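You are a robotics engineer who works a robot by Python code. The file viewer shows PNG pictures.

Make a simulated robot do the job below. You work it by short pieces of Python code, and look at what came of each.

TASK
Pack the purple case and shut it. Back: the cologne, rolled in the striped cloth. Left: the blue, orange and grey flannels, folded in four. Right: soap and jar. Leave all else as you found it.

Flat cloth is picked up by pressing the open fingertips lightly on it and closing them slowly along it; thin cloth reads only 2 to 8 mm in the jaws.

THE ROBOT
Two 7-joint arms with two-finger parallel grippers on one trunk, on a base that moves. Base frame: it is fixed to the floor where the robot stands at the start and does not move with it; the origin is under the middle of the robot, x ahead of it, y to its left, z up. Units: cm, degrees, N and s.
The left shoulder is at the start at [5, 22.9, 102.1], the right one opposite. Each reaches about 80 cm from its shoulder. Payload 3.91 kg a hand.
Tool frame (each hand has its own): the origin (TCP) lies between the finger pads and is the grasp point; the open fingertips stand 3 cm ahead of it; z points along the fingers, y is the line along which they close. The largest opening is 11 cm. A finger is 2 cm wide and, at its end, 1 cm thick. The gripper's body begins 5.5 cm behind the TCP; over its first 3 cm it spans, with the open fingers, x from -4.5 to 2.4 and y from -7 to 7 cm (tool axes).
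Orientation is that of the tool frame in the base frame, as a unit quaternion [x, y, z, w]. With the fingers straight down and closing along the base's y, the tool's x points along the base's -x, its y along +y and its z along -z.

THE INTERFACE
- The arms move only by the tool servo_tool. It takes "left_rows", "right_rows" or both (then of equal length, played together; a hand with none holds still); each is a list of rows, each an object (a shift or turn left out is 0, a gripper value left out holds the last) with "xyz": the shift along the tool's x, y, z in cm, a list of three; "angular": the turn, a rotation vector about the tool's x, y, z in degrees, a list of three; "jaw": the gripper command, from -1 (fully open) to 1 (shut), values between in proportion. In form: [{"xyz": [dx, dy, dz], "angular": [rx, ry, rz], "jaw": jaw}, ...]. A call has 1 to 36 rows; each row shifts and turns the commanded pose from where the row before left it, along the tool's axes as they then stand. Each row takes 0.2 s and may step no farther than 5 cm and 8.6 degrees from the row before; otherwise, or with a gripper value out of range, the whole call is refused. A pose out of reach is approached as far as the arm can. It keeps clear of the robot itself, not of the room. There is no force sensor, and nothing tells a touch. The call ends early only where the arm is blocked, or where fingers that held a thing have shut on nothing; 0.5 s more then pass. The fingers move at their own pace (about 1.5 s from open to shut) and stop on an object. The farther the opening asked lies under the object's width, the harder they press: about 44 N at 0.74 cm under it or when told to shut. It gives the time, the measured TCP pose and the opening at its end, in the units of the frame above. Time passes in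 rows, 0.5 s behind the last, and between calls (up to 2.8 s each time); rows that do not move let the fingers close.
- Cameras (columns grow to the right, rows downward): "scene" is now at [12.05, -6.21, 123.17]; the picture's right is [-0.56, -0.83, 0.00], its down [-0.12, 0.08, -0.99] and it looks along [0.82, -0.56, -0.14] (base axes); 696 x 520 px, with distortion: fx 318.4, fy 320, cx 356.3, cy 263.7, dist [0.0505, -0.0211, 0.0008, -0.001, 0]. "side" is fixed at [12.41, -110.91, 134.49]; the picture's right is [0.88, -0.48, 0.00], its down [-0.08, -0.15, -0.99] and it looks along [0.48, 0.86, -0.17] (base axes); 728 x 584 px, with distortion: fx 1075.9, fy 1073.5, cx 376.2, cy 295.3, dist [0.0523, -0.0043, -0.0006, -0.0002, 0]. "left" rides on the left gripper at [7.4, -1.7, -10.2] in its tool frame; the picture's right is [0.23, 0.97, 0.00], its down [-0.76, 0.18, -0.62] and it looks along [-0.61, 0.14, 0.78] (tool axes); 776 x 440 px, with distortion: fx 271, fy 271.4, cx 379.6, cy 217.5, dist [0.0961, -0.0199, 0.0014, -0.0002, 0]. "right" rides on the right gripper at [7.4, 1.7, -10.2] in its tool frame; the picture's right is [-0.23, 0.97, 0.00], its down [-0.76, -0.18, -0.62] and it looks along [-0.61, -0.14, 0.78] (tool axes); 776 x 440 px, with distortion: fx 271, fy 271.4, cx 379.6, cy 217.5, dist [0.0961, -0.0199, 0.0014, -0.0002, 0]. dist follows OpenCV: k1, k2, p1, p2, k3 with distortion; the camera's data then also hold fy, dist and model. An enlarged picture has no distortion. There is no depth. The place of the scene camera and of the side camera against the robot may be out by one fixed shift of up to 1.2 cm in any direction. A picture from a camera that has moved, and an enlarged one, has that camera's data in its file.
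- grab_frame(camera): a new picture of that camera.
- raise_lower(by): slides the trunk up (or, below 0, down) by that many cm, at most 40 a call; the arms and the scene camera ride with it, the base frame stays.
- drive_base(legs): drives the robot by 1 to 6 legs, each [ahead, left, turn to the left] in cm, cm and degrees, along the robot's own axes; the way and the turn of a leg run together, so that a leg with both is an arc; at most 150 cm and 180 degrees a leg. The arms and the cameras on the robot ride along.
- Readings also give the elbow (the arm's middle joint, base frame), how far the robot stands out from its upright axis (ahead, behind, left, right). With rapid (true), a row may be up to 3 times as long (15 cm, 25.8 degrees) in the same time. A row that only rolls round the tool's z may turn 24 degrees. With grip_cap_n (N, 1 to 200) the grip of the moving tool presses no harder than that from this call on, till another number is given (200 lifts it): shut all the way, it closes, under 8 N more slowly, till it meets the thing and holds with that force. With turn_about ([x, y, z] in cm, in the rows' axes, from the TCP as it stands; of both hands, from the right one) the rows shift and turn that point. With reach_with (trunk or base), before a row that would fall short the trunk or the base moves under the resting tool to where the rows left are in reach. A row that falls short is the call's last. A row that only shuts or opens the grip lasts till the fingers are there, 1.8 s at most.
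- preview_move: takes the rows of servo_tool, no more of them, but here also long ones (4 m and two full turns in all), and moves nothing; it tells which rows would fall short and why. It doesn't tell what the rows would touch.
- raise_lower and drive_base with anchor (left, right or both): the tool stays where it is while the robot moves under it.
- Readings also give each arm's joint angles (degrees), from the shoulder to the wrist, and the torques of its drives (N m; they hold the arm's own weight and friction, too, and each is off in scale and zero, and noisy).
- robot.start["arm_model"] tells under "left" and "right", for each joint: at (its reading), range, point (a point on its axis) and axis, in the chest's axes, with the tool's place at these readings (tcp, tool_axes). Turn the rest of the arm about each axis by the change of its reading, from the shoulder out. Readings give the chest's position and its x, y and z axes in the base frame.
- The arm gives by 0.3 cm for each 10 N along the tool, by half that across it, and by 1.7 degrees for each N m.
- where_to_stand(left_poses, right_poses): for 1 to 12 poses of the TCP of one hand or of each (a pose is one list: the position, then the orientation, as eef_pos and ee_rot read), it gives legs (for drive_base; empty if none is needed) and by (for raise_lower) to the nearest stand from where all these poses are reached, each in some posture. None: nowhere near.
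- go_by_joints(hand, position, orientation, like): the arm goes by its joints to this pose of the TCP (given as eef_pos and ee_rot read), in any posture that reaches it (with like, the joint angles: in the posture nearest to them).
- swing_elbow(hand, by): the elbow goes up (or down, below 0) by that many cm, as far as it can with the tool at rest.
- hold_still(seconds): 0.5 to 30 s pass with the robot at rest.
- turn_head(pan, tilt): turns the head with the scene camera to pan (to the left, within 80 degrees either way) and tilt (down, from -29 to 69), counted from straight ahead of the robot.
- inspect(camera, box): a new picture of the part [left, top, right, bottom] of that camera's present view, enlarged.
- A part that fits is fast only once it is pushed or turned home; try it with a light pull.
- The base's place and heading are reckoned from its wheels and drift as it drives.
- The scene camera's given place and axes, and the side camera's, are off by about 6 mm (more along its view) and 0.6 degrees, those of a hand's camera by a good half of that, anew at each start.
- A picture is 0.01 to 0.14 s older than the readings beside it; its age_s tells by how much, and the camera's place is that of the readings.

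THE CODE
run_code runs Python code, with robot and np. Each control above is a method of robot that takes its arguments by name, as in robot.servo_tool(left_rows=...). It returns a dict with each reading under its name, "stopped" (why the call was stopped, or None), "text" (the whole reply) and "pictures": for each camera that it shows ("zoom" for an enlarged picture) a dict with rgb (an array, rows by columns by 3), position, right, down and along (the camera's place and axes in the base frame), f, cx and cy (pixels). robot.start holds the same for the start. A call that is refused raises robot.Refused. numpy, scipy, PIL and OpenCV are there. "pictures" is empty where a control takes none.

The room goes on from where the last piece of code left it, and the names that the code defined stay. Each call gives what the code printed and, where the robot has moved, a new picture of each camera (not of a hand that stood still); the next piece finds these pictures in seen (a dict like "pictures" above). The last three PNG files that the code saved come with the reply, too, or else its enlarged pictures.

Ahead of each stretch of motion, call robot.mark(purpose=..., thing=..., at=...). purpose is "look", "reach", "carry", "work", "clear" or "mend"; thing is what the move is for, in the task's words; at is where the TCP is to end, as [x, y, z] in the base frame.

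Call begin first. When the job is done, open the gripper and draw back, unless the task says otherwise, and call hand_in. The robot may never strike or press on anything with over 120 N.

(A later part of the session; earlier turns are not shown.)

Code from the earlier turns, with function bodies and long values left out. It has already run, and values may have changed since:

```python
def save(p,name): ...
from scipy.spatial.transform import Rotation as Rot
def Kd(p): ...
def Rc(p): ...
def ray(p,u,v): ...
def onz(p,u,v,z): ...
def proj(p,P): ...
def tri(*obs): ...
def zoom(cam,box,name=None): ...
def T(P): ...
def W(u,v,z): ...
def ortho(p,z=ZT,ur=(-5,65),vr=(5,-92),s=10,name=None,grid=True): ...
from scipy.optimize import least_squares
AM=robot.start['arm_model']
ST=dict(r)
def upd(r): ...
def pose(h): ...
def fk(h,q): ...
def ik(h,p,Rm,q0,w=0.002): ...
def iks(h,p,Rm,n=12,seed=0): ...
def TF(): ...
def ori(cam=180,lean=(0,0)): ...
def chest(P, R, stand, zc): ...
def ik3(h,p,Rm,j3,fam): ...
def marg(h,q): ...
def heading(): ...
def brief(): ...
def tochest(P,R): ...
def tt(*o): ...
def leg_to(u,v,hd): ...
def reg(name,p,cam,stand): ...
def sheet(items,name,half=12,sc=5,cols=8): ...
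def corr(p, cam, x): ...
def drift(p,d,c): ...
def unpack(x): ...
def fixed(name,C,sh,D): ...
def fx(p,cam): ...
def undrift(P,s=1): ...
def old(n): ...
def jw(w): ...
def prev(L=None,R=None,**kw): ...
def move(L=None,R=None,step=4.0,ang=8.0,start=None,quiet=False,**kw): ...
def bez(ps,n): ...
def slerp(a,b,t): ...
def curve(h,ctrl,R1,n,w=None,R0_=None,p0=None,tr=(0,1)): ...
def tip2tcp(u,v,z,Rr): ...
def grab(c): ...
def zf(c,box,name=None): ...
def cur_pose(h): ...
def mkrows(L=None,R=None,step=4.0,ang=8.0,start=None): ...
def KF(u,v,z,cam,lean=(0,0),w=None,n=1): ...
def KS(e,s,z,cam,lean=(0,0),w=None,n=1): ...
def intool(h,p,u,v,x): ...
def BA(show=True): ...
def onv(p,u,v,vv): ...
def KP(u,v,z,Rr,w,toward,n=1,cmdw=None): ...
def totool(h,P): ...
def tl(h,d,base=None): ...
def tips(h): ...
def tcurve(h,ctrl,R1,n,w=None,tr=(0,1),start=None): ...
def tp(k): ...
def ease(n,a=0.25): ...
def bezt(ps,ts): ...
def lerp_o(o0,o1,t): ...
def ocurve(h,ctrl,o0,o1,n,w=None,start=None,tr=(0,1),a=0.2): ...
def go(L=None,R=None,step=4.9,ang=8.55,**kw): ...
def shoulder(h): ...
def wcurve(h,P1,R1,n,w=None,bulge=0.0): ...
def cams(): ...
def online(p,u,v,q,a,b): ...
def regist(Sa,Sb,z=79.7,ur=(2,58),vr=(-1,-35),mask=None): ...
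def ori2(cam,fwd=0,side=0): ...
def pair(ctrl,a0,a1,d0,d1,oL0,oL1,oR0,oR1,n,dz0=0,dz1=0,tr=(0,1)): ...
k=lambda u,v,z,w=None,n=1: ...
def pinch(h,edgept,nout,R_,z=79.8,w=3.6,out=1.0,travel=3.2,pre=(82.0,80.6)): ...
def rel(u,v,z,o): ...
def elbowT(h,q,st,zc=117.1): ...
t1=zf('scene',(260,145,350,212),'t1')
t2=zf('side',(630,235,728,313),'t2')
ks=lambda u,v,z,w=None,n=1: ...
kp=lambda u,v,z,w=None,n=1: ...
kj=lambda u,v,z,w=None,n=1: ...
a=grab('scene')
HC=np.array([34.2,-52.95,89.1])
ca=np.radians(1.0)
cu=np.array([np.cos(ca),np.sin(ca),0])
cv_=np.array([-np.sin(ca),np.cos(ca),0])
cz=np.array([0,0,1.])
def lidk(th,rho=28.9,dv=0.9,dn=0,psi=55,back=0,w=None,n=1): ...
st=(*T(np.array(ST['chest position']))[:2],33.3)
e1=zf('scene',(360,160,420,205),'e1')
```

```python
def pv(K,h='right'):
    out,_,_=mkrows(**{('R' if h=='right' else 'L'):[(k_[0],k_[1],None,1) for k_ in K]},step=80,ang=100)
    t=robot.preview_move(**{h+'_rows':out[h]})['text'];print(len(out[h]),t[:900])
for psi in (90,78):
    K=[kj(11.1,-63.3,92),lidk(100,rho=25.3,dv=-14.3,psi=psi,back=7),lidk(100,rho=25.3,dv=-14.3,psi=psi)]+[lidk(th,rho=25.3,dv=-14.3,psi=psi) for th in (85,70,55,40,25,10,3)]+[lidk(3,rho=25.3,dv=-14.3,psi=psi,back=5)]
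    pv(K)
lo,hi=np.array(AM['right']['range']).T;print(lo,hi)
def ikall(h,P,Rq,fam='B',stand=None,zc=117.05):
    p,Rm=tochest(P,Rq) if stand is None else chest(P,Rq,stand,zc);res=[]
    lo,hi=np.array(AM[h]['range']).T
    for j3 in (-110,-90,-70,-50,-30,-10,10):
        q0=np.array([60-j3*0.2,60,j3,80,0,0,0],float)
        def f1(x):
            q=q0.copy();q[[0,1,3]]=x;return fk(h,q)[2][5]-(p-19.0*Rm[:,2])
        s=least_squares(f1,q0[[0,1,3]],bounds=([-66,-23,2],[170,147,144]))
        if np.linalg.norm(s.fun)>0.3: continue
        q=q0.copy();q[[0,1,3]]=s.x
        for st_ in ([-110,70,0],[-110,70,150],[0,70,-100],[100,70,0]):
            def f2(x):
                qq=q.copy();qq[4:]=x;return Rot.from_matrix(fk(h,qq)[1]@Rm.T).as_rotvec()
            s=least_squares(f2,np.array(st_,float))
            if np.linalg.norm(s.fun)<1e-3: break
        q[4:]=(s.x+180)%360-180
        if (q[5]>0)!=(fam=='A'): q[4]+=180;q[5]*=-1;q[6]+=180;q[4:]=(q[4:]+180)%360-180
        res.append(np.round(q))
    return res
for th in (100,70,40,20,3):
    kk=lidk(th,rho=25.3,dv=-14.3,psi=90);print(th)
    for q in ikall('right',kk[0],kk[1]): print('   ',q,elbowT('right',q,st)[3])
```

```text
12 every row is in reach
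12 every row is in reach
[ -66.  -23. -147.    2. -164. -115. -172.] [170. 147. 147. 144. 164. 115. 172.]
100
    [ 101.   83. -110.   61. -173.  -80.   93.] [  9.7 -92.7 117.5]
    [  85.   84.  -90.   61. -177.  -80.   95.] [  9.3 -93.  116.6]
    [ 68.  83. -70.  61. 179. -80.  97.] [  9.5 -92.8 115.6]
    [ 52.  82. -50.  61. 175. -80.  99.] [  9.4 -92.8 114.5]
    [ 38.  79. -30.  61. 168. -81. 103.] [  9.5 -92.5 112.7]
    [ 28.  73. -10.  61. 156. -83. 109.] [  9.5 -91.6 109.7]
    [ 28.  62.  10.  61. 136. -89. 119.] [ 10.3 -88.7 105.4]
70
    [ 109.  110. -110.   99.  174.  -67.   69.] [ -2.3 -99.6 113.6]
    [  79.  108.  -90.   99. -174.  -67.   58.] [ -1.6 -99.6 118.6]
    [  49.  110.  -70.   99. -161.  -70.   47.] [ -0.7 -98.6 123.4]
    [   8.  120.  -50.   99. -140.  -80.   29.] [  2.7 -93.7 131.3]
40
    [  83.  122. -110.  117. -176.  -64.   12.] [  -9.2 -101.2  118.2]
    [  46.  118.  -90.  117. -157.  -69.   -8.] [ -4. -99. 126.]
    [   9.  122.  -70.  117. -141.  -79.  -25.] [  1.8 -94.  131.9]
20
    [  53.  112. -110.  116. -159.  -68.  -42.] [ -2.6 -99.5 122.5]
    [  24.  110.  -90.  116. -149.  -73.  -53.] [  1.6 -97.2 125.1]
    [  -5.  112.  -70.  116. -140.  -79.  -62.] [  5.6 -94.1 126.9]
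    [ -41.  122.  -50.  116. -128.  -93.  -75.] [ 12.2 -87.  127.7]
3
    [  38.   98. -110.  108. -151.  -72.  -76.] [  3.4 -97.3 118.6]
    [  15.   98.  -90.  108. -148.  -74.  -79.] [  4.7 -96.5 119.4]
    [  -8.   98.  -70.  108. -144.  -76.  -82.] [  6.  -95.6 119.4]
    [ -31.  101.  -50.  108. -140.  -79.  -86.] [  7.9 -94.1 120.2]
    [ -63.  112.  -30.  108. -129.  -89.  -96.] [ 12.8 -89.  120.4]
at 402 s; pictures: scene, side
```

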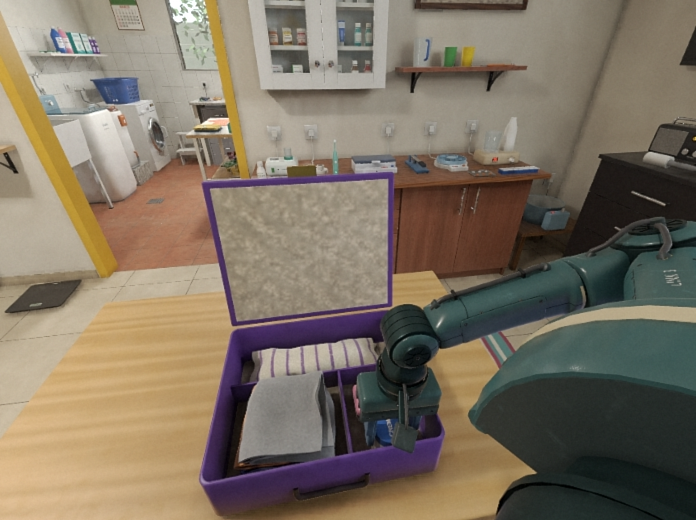

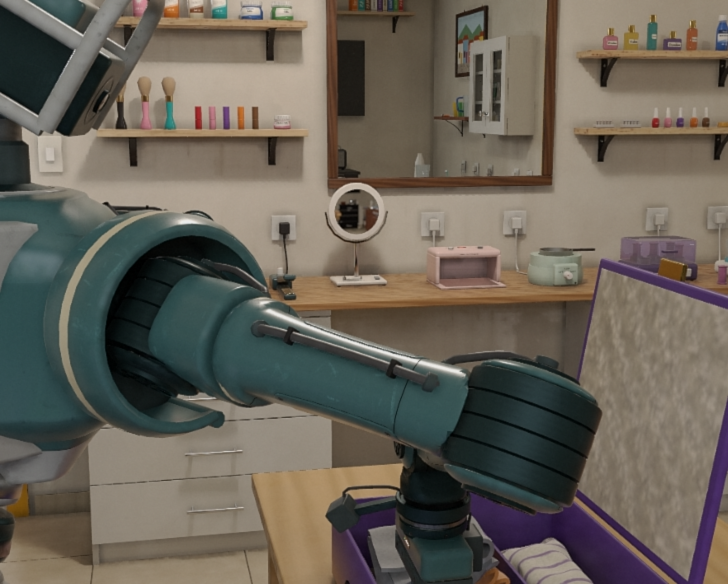

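```python
robot.mark(purpose='clear',thing='jar',at=list(map(float,kj(11.1,-63.5,91)[0])))
r=go(R=[kj(11.1,-63.1,82.4,6.4,3),kj(11.1,-63.1,82.5,None,1),kj(11.1,-63.2,85,None,1),kj(11.1,-63.4,88.5,None,1),kj(11.2,-63.6,91.5,None,1)])
PSI=80
pre=lidk(100,rho=25.3,dv=-14.3,psi=PSI,back=5.5)
tp_=T(pre[0]+pre[1].apply([0,0,3.0]));print(tp_)
K=tcurve('right',[(13,-67,100),(24,-78,110),(36,-78,115),tuple(tp_)],pre[1],20,w=3.6)
robot.mark(purpose='reach',thing='lid of the purple case',at=list(map(float,lidk(100,rho=25.3,dv=-14.3,psi=PSI)[0])))
r=go(R=K)
p1=zf('right',(250,40,520,260),'p1');p2=zf('scene',(190,300,460,520),'p2')
```

```text
right 7 rows T [ 11.1  -63.8   94.45] err [-0.1  -0.04 -0.05] 0.2 w 6.42 q [62.8, 87.8, -71.8, 141.7, 82.3, -82.3, 87.2]
[ 39.1  -72.58 114.96]
right 20 rows T [ 39.23 -75.63 115.38] err [-0.01 -0.09 -0.09] 0.1 w 3.64 q [68.2, 80.8, -56.8, 48.6, 160.1, -94.3, 106.0]
at 409 s; pictures: scene, right, side, p1.png, p2.png
```

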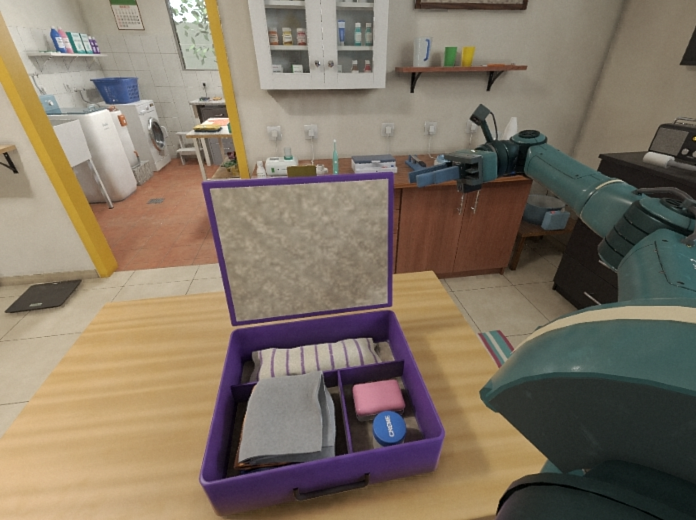

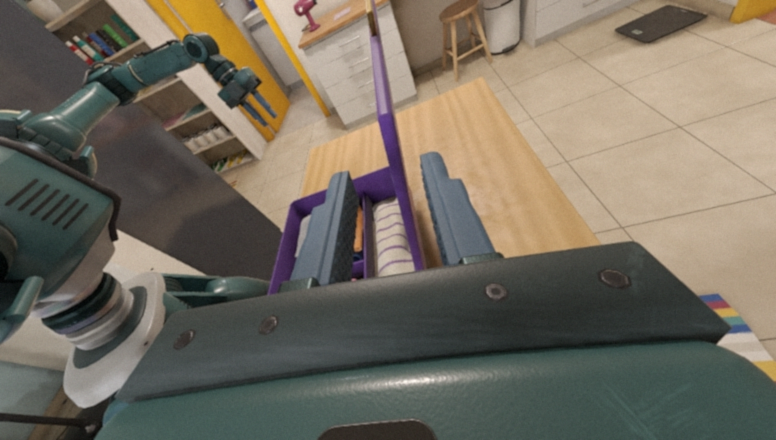

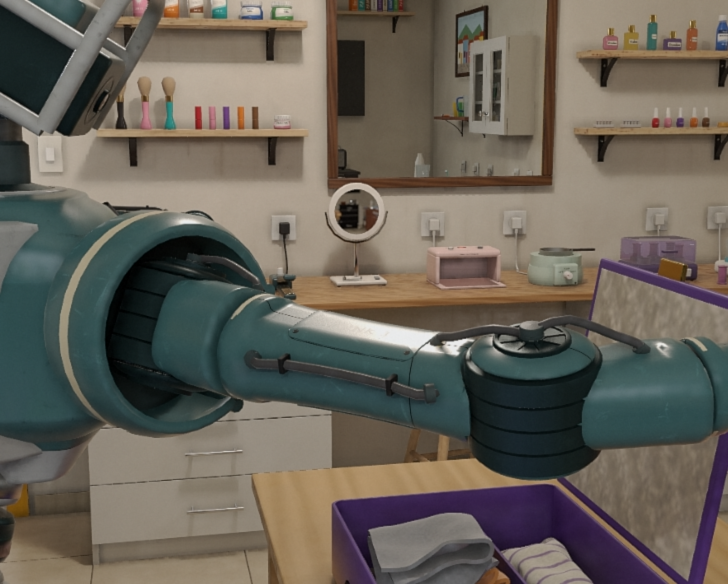

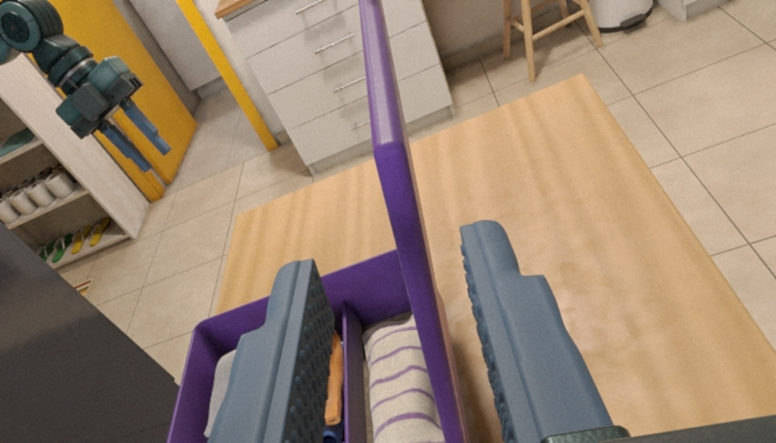

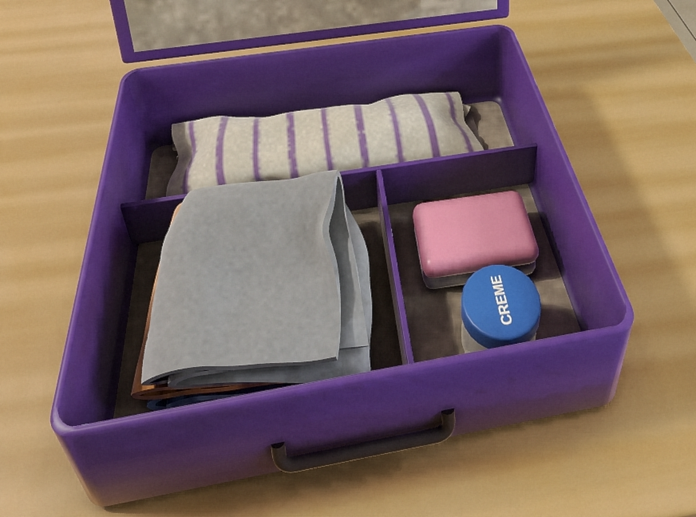

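```python
X,e=tt((p1,389,146),(e1,383,136));print(X,e)
t=np.radians(100);rr=-np.cos(t)*cu+np.sin(t)*cz;nn=np.sin(t)*cu+np.cos(t)*cz
print('rho',(X-HC)@rr,'dv',(X-HC)@cv_,'dn',(X-HC)@nn)
for x,y in [(374,152),(404,147),(397,250),(421,245),(432,400),(452,396)]:
    P=onv(p1,x,y,-69.2);print((x,y),P,round((P-HC)@rr,2),round((P-HC)@nn,2))
K=[lidk(100,rho=25.3,dv=-14.3,psi=PSI)]+[lidk(th,rho=25.3,dv=-14.3,psi=PSI) for th in np.arange(95,2,-5)]
pv(K)
```

```text
[ 39.41 -69.13 116.39] [0.07 0.07]
rho 27.726473575963734 dv -16.263628402192268 dn 0.11428953160592037
(374, 152) [ 38.93 -69.2  116.35] 27.61 -0.35
(404, 147) [ 39.76 -69.2  116.15] 27.56 0.5
(397, 250) [ 38.25 -69.2  112.87] 24.06 -0.41
(421, 245) [ 39.05 -69.2  112.74] 24.07 0.39
(432, 400) [ 36.62 -69.2  104.53] 15.56 -0.58
(452, 396) [ 37.51 -69.2  104.44] 15.63 0.32
20 every row is in reach
at 409 s; pictures: scene, side
```

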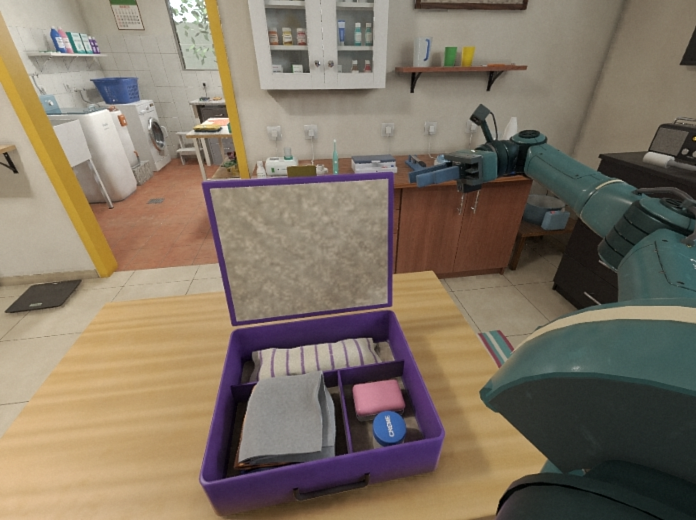

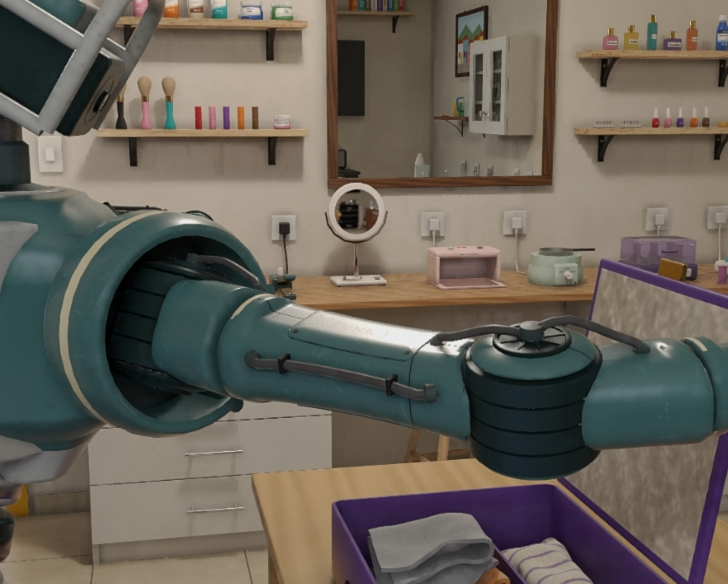

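```python
LK=lambda th,**kw:lidk(th,**{**dict(rho=25.2,dv=-14.3,psi=PSI),**kw})
r=go(R=[LK(100,back=2.6,w=3.0,n=2),LK(100,back=0,w=2.4,n=2),LK(100,w=1.25,n=3)],grip_cap_n=8)
robot.mark(purpose='work',thing='lid of the purple case',at=list(map(float,LK(3.5)[0])))
r=go(R=[LK(th) for th in (99,97,94,90,85.5,81,76.5,72,67.5,63,59,56,54.5)])
p1=zf('right',(250,40,520,260),'p1');a=grab('scene');ortho(a,88.65,(0,45),(-30,-90),12,'o1');brief()
```

```text
right 7 rows T [ 38.99 -70.15 114.39] err [ 0.02 -0.02 -0.04] 0.1 w 1.25 q [64.7, 81.2, -56.9, 59.7, 162.0, -83.4, 106.5]
right 13 rows T [ 19.53 -70.48 110.  ] err [-0.04 -0.02 -0.04] 0.1 w 1.25 q [-24.3, 40.6, 59.7, 116.5, 127.1, -81.3, 92.1]
left T [-3.32 -5.42 98.81] w 2.99 q [95.0, 62.6, -97.1, 99.8, 105.0, -71.4, -81.0] elb [-38.15  -1.03 118.21]
right T [ 19.53 -70.48 110.  ] w 1.25 q [-24.3, 40.6, 59.7, 116.5, 127.1, -81.3, 92.1] elb [ -6.97 -92.9   96.19]
t 414.6 chest [-28.57 -53.91 117.02] hd 33.29 out [53.0, 30.0, 56.0, 61.0] stopped None
at 415 s; pictures: scene, right, side, p1.png, o1.png
```

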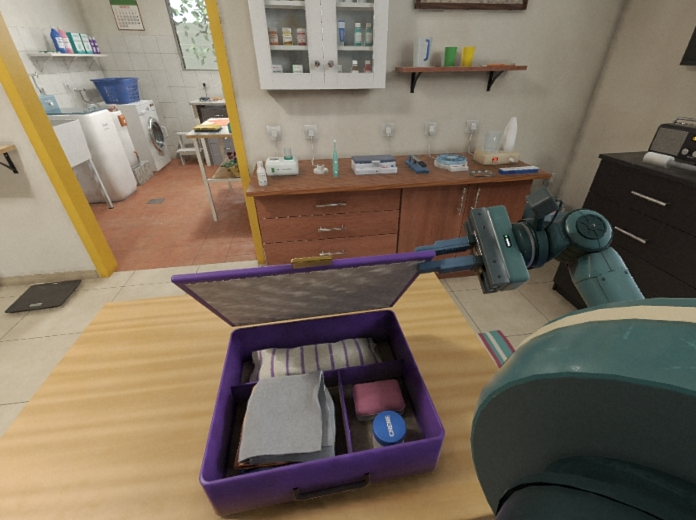

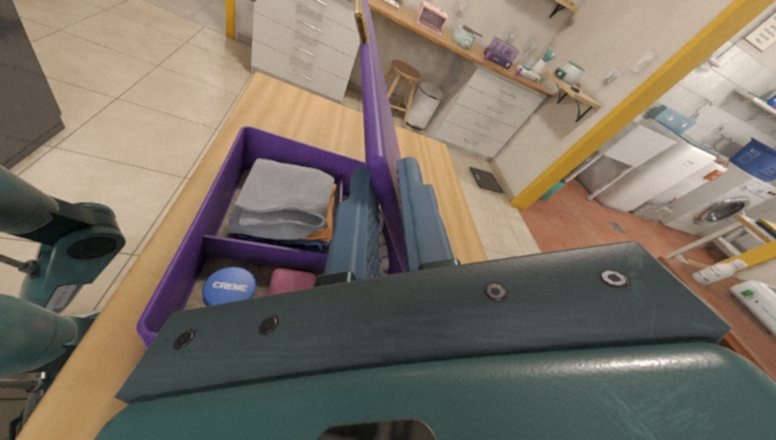

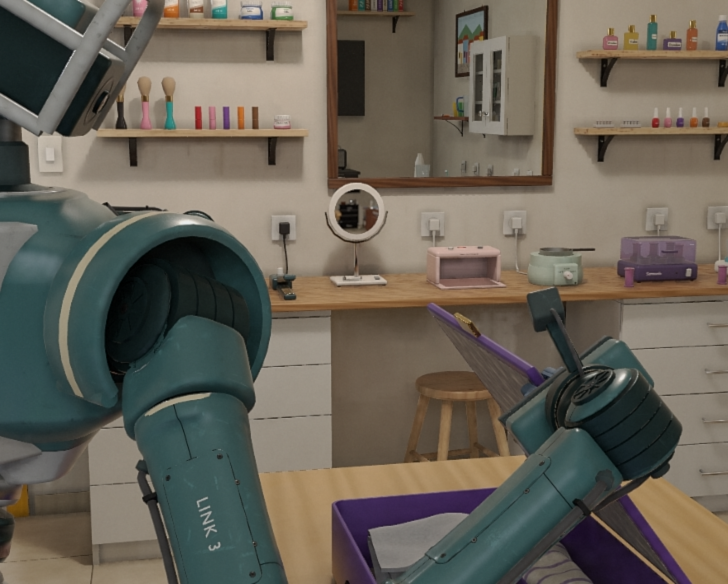

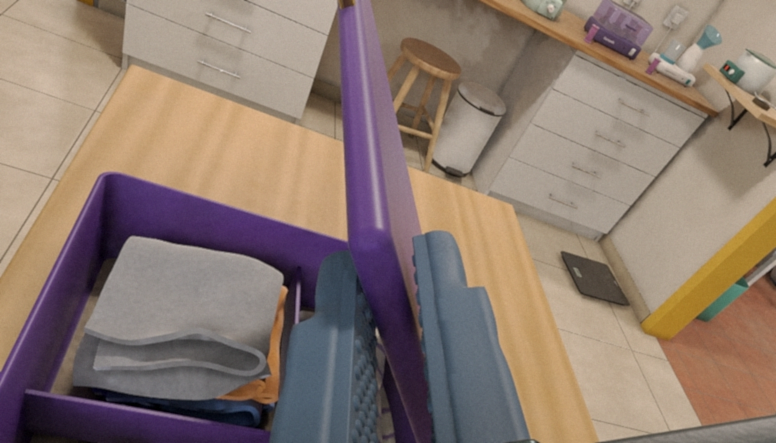

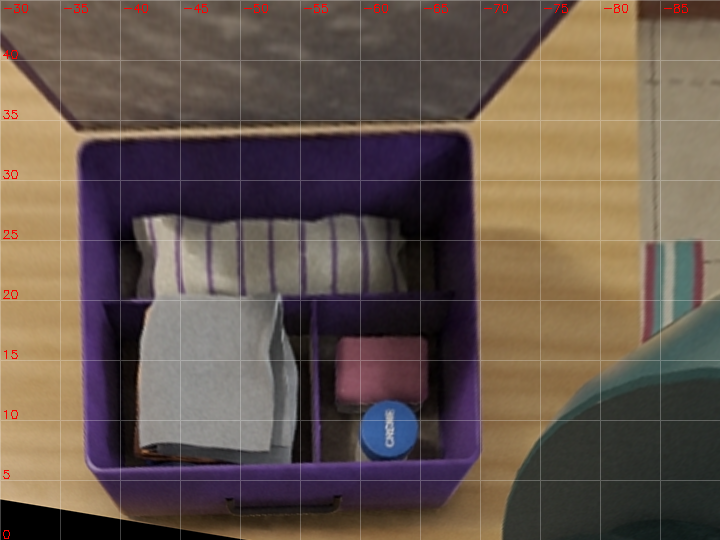

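```python
def lidcoord(P,th):
    t=np.radians(th);rr=-np.cos(t)*cu+np.sin(t)*cz;nn=np.sin(t)*cu+np.cos(t)*cz
    return np.round([(P-HC)@rr,(P-HC)@cv_,(P-HC)@nn],2)
print(lidcoord(onv(p1,372,240,-69.5),54.5))
r=go(R=[LK(th) for th in (53,50,46,41.5,37,32.5,28,23.5,19,15,12,10,9)])
p1=zf('right',(250,40,520,260),'p1');p2=zf('scene',(360,370,500,475),'p2');brief()
```

```text
[ 27.79 -16.26  -0.42]
right 13 rows T [  9.06 -70.7   93.05] err [-0.04 -0.06 -0.07] 0.3 w 1.25 q [-28.7, 1.3, 59.1, 117.3, 115.3, -98.0, 20.3]
left T [-3.3  -5.4  98.83] w 2.99 q [94.9, 62.6, -97.2, 99.8, 104.9, -71.3, -81.0] elb [-38.15  -1.03 118.21]
right T [  9.06 -70.7   93.05] w 1.25 q [-28.7, 1.3, 59.1, 117.3, 115.3, -98.0, 20.3] elb [-22.2  -80.01  89.49]
t 417.5 chest [-28.57 -53.91 117.11] hd 33.29 out [53.0, 30.0, 56.0, 54.0] stopped None
at 418 s; pictures: scene, right, side, p1.png, p2.png
```

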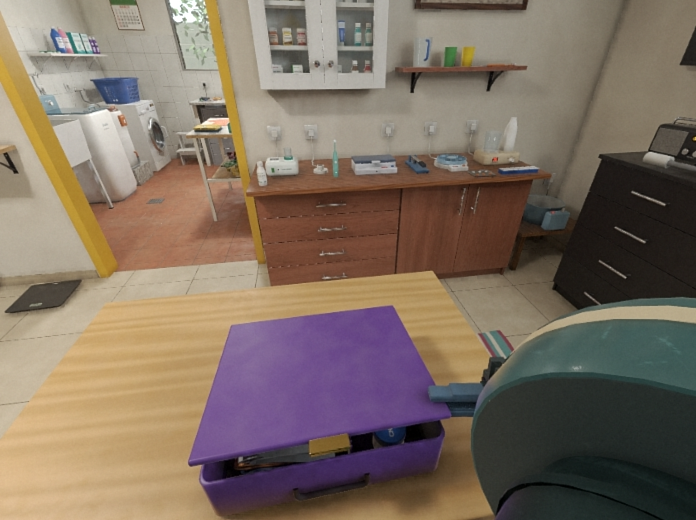

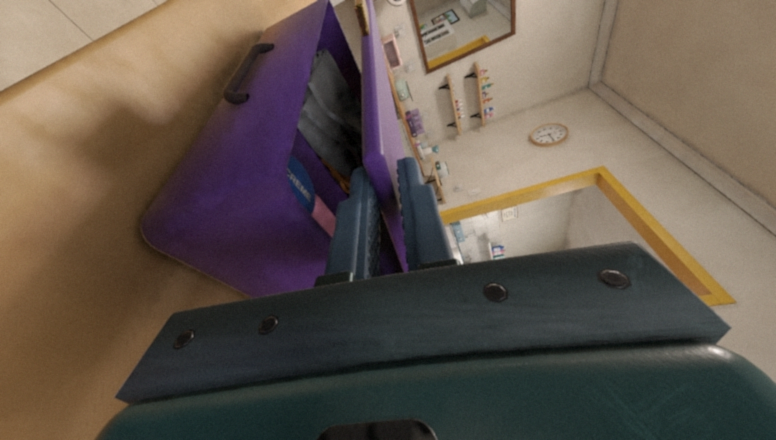

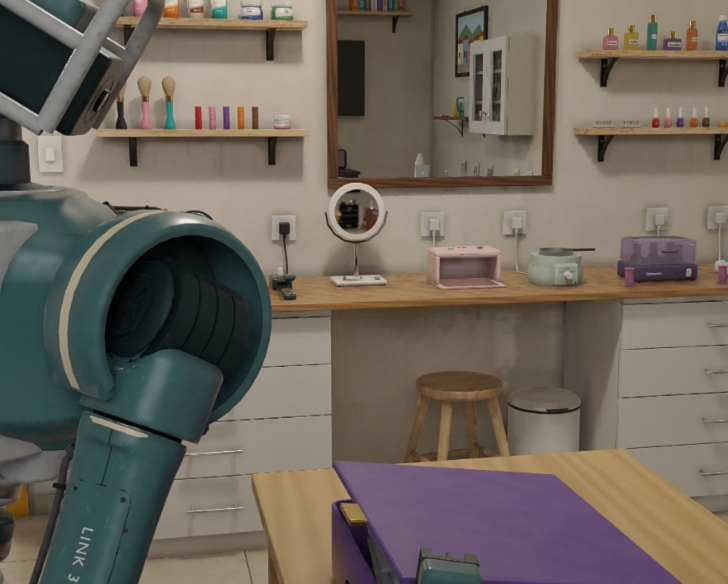

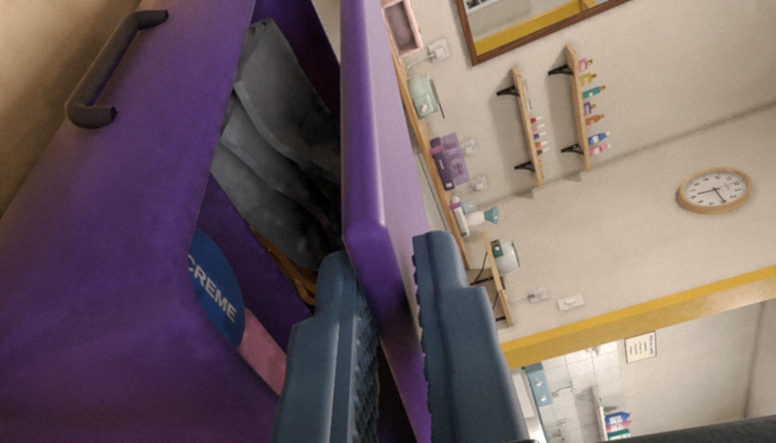

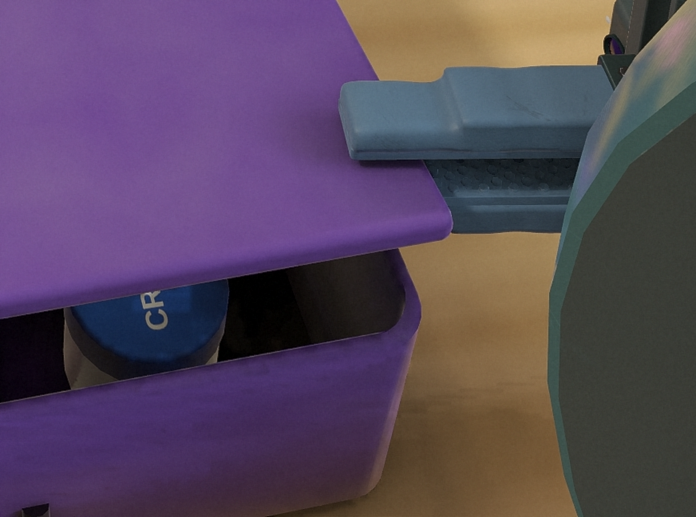

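```python
r=go(R=[LK(7.5,back=0.1),LK(5.5,back=0.3),LK(4.3,back=0.5),LK(3.8,back=0.7)])
robot.mark(purpose='clear',thing='lid of the purple case',at=list(map(float,LK(3.8,back=4.5)[0])))
r=go(R=[LK(3.7,back=1.2),LK(3.5,back=1.7),LK(3.3,back=2.3),LK(3.3,back=3.2),LK(3.6,back=4.5,n=2)])
p1=zf('right',(220,0,520,260),'p1');p2=zf('scene',(190,380,470,520),'p2');s1=zf('side',(320,470,520,584),'s1')
```

```text
right 4 rows T [  8.71 -71.42  90.78] err [-0.03 -0.08 -0.03] 0.3 w 1.25 q [-30.9, 1.8, 57.1, 112.7, 116.6, -97.5, 9.5]
right 6 rows T [  8.12 -75.2   90.76] err [-0.01 -0.1  -0.  ] 0.3 w 1.22 q [-35.6, 6.2, 58.8, 108.1, 122.6, -98.4, 5.6]
at 420 s; pictures: scene, right, side, p1.png, p2.png, s1.png
```

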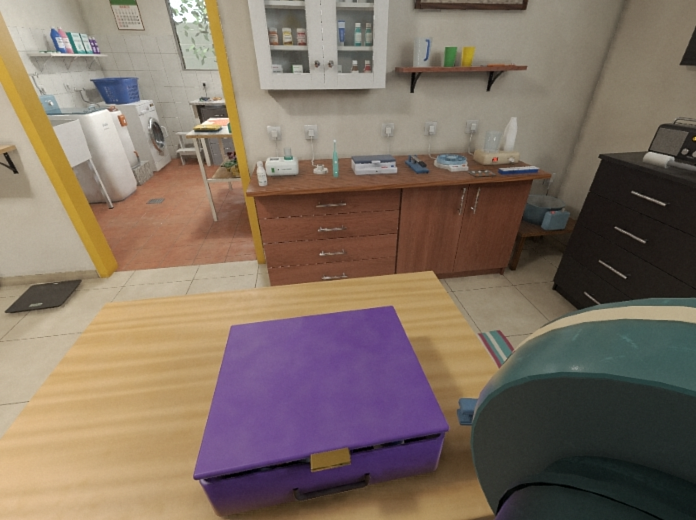

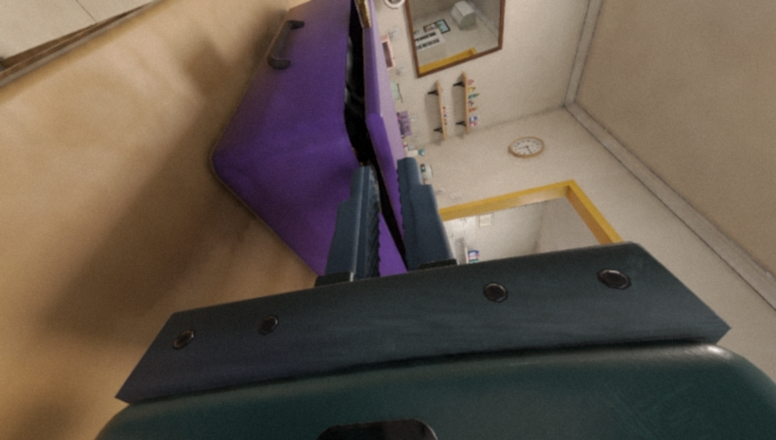

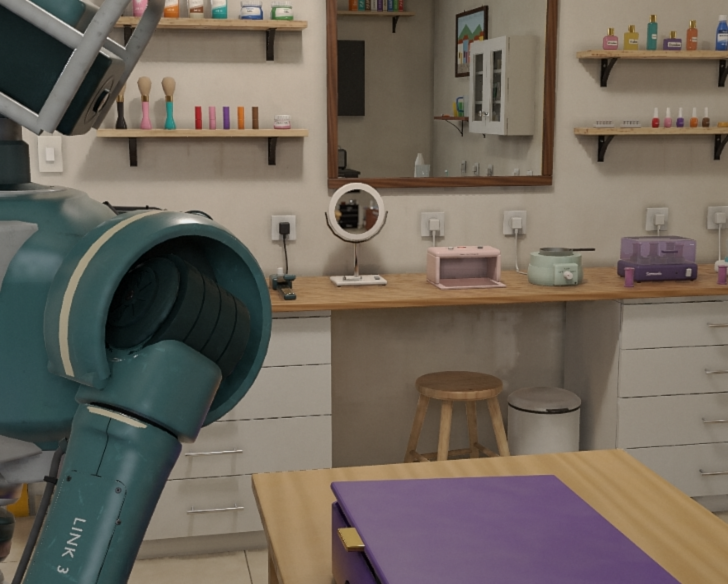

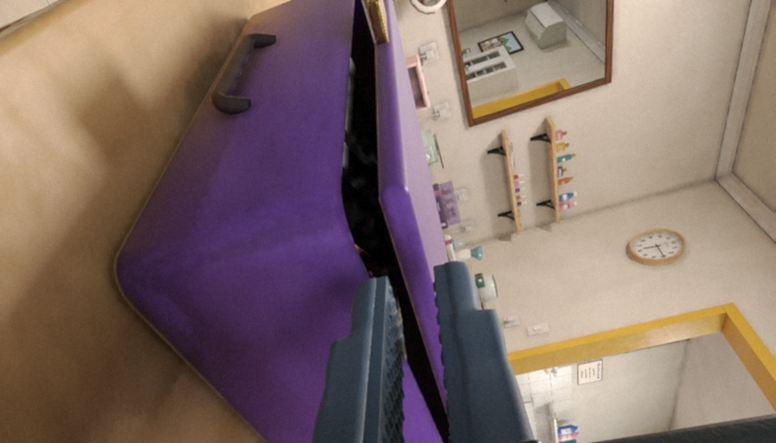

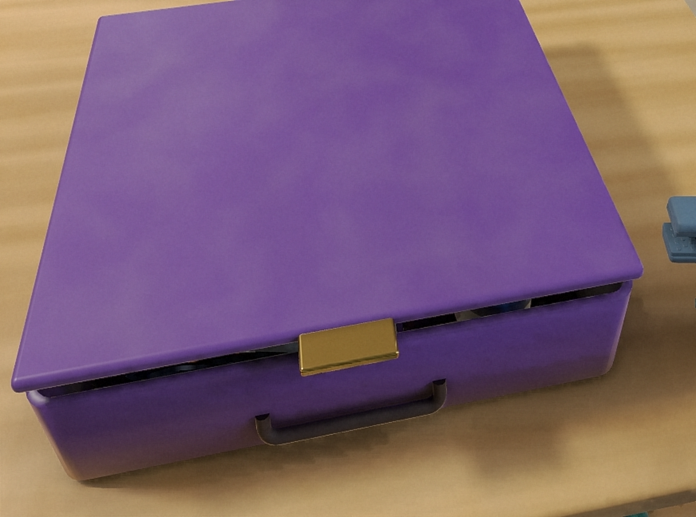

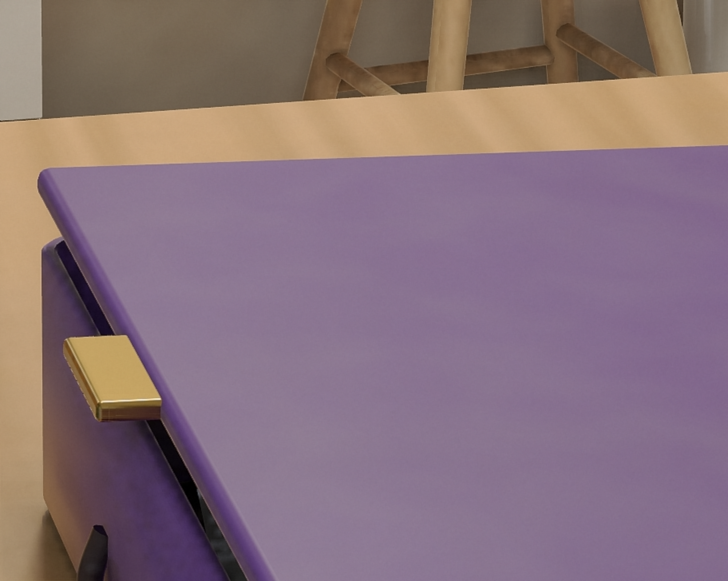

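```python
oPr=ori2(180,-6,-36);print(oPr)
RP=ori(*oPr);kq=lambda u,v,z,w=None,n=1:(tip2tcp(u,v,z,RP),RP,w,n)
K=tcurve('right',[(8.8,-72.5,95),(9.6,-68,96),(9.8,-64.5,93.2)],RP,10,w=0)
robot.mark(purpose='work',thing='lid of the purple case',at=list(map(float,kq(9.8,-64.5,90.2)[0])))
r=go(R=K+[kq(9.8,-64.5,92.1),kq(9.8,-64.5,91.4),kq(9.8,-64.5,90.7,None,2)],grip_cap_n=30)
print(ST['right_joint torques'])
p2=zf('scene',(190,380,470,520),'p2');s1=zf('side',(320,470,520,584),'s1');brief()
```

```text
(180, (99.46232220802561, 36.49657518178932))
right 14 rows T [ 10.01 -66.36  93.27] err [-0.08 -0.1   0.16] 0.2 w 0.0 q [-39.7, 43.5, 42.6, 136.6, 90.3, -87.2, 47.7]
[-0.91, 5.16, 2.83, 1.76, -0.26, 0.05, -0.08]
left T [-3.35 -5.4  98.79] w 2.99 q [94.9, 62.6, -97.2, 99.8, 104.9, -71.3, -81.0] elb [-38.15  -1.03 118.21]
right T [ 10.01 -66.36  93.27] w 0.0 q [-39.7, 43.5, 42.6, 136.6, 90.3, -87.2, 47.7] elb [-10.1  -95.88  99.62]
t 423.5 chest [-28.59 -53.89 117.12] hd 33.29 out [53.0, 30.0, 56.0, 52.0] stopped None
at 423 s; pictures: scene, right, side, p2.png, s1.png
```

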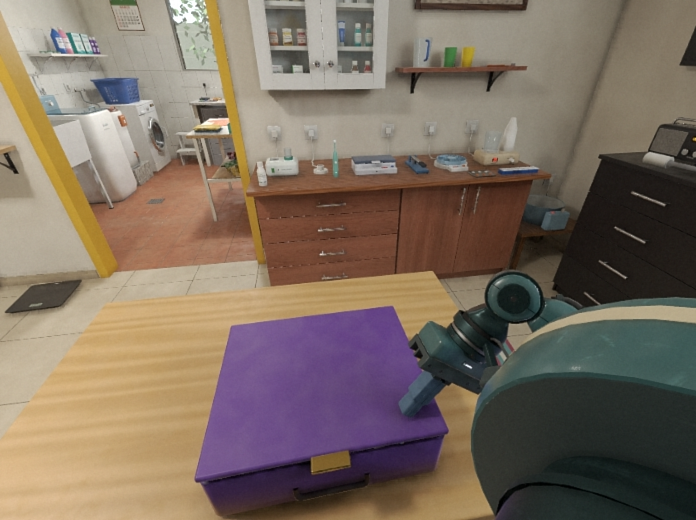

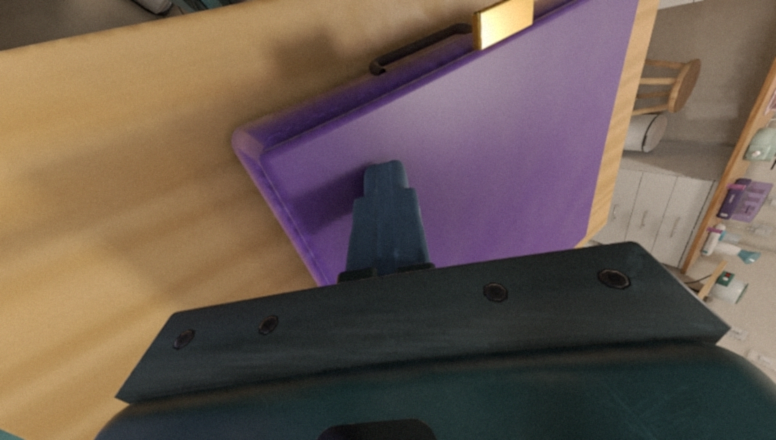

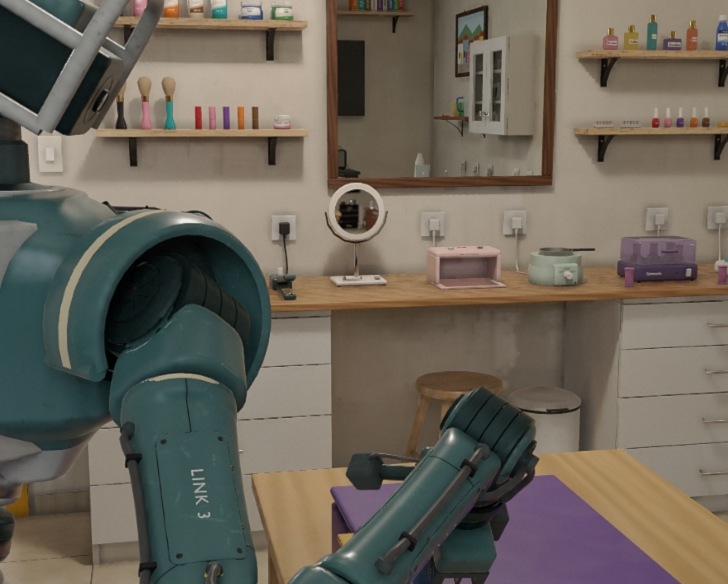

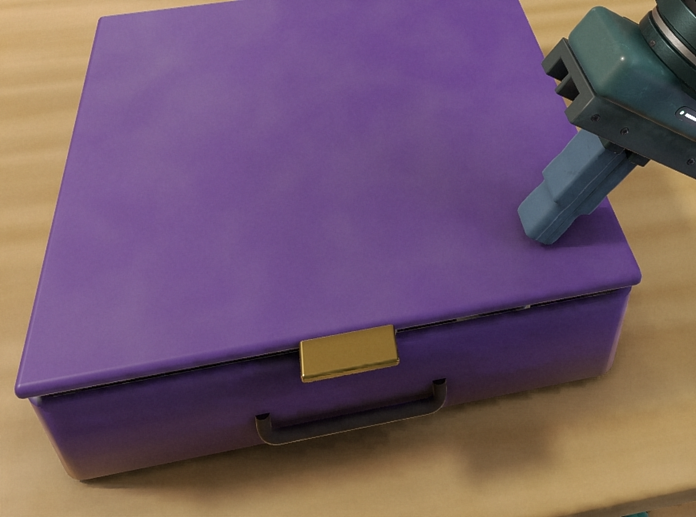

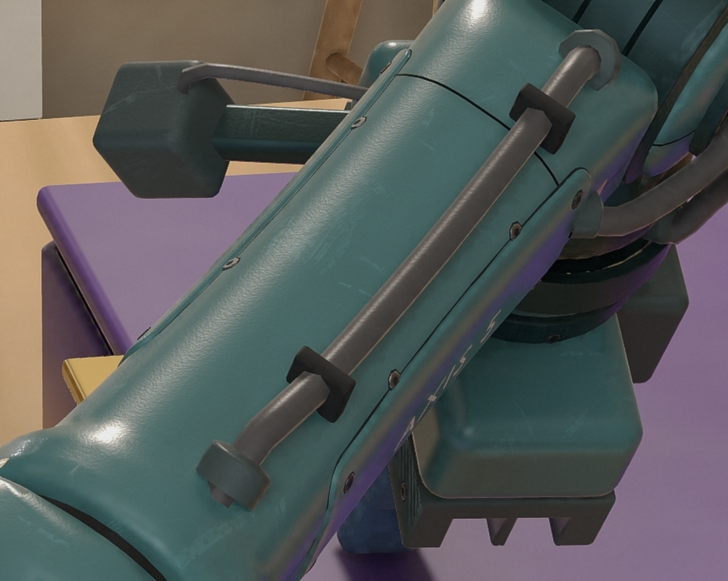

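```python
r=go(R=[kq(9.8,-64.5,90.25),kq(9.8,-64.5,89.8,None,2)])
print(ST['right_joint torques'])
p2=zf('scene',(190,380,470,520),'p2');s1=zf('side',(320,470,400,534),'s1')
```

```text
right 3 rows T [  9.99 -66.36  92.68] err [-0.1  -0.1   0.47] 0.2 w 0.0 q [-40.0, 43.0, 41.6, 136.1, 89.5, -86.5, 46.6]
[-2.63, 4.77, 1.63, 0.26, -1.11, -0.34, -0.11]
at 424 s; pictures: scene, right, side, p2.png, s1.png
```

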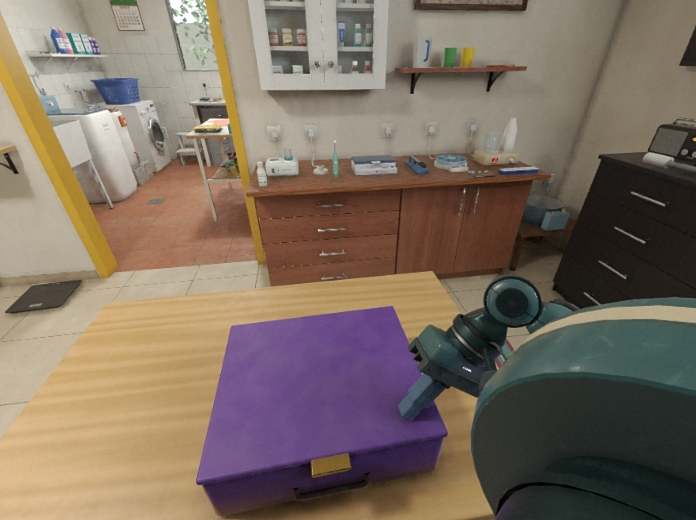

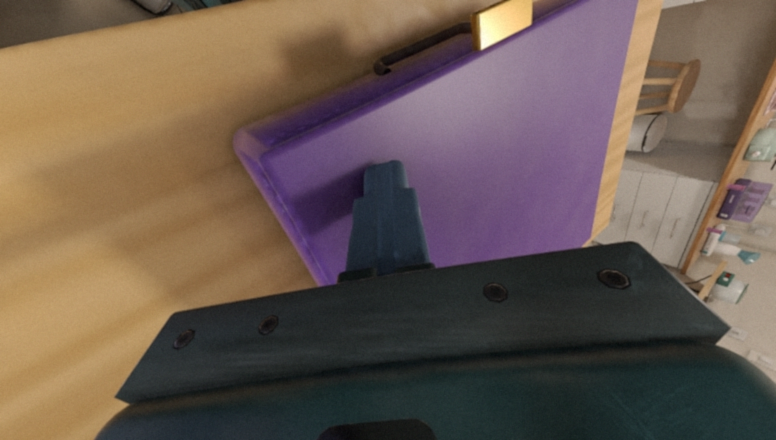

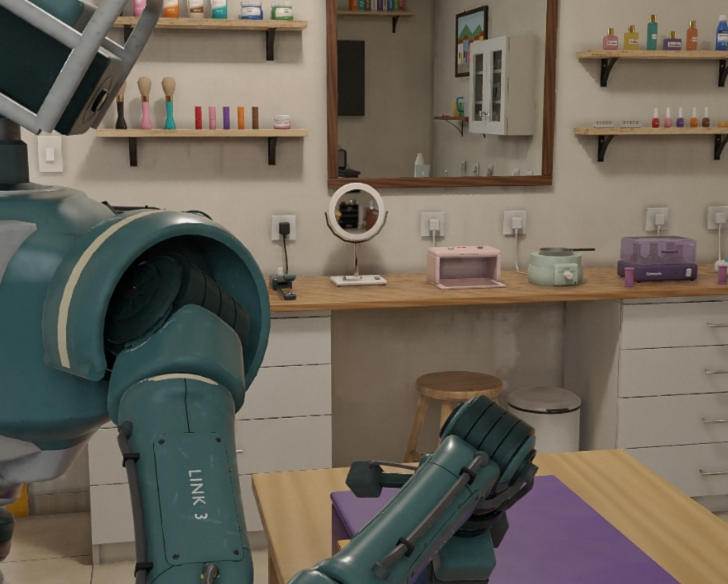

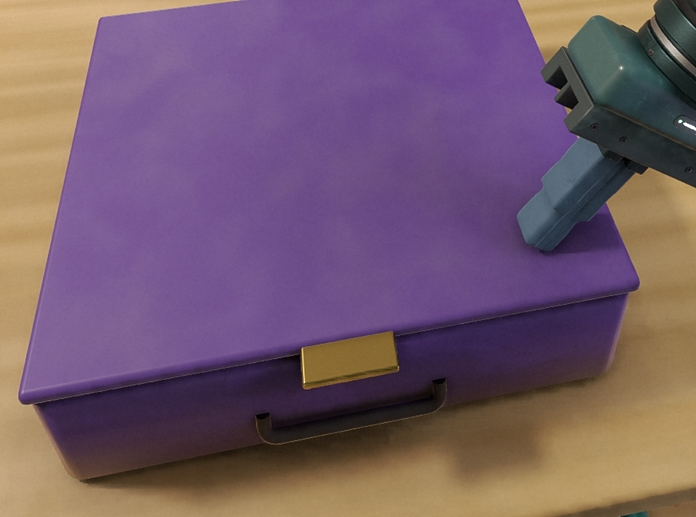

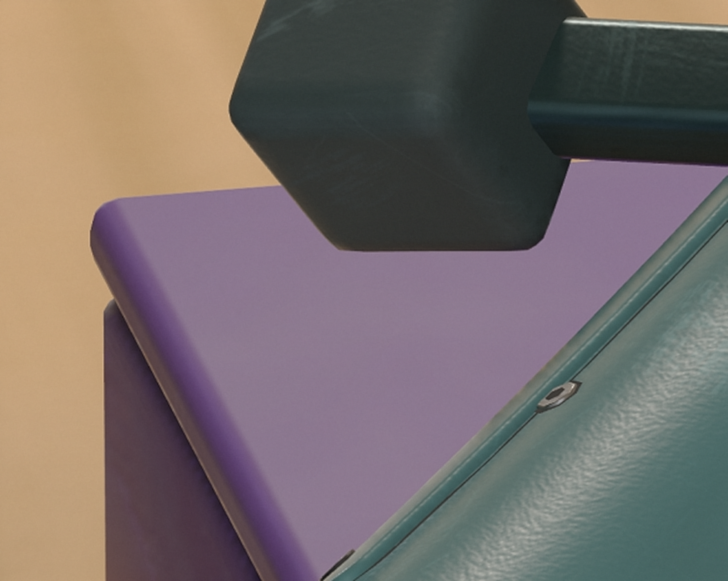

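```python
r=go(R=[kq(9.8,-64.5,89.5),kq(9.8,-64.5,89.2,None,2)])
print(ST['right_joint torques'])
p2=zf('scene',(190,380,470,520),'p2');s1=zf('side',(320,470,400,534),'s1')
```

```text
right 3 rows T [  9.98 -66.38  92.55] err [-0.11 -0.12  0.94] 0.7 w 0.0 q [-40.2, 42.6, 41.5, 135.8, 89.5, -86.2, 45.9]
[-4.35, 4.37, -0.59, -1.56, -2.17, -0.97, -0.1]
at 425 s; pictures: scene, side, p2.png, s1.png
```

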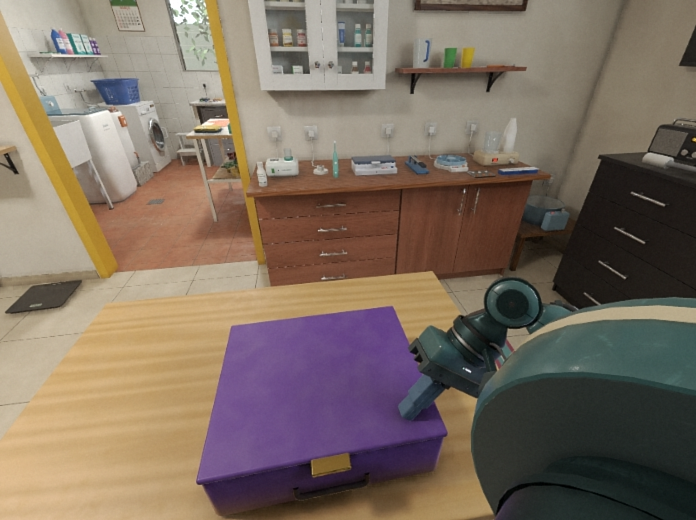

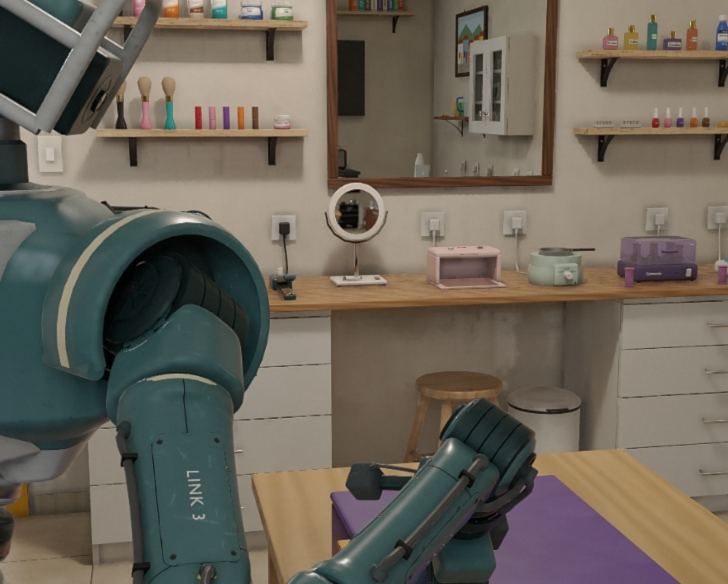

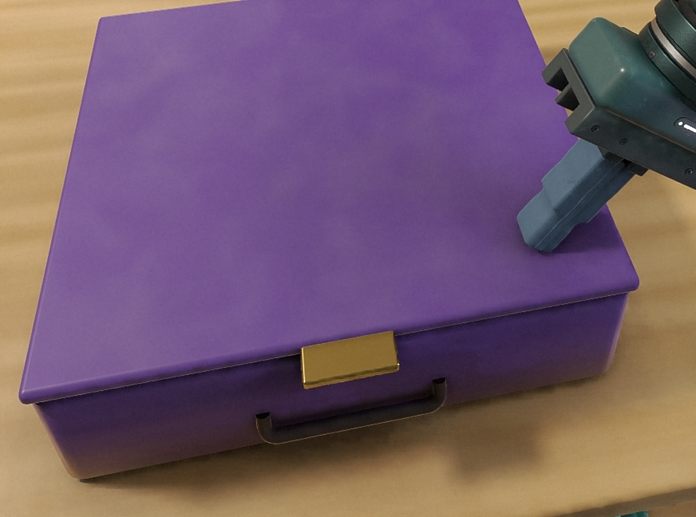

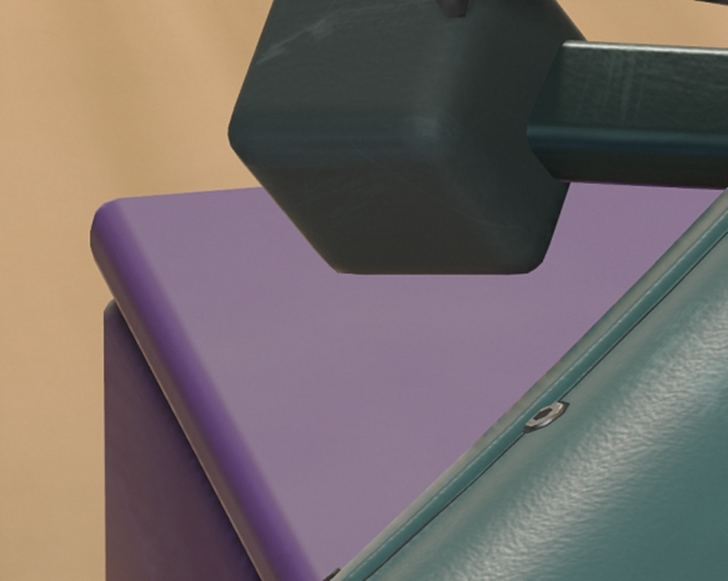

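```python
robot.mark(purpose='clear',thing='lid of the purple case',at=list(map(float,kq(10.3,-68,95)[0])))
r=go(R=[kq(9.8,-64.5,90.3),kq(9.8,-64.6,91.6),kq(10,-65.8,93.4),kq(10.3,-68,95,None,2)])
p2=zf('scene',(190,380,470,520),'p2');s1=zf('side',(320,470,400,534),'s1')
```

```text
right 5 rows T [ 10.54 -69.88  97.38] err [-0.05 -0.12 -0.03] 0.3 w 0.0 q [-40.6, 43.7, 55.6, 135.3, 99.7, -95.7, 47.1]
at 426 s; pictures: scene, right, side, p2.png, s1.png
```

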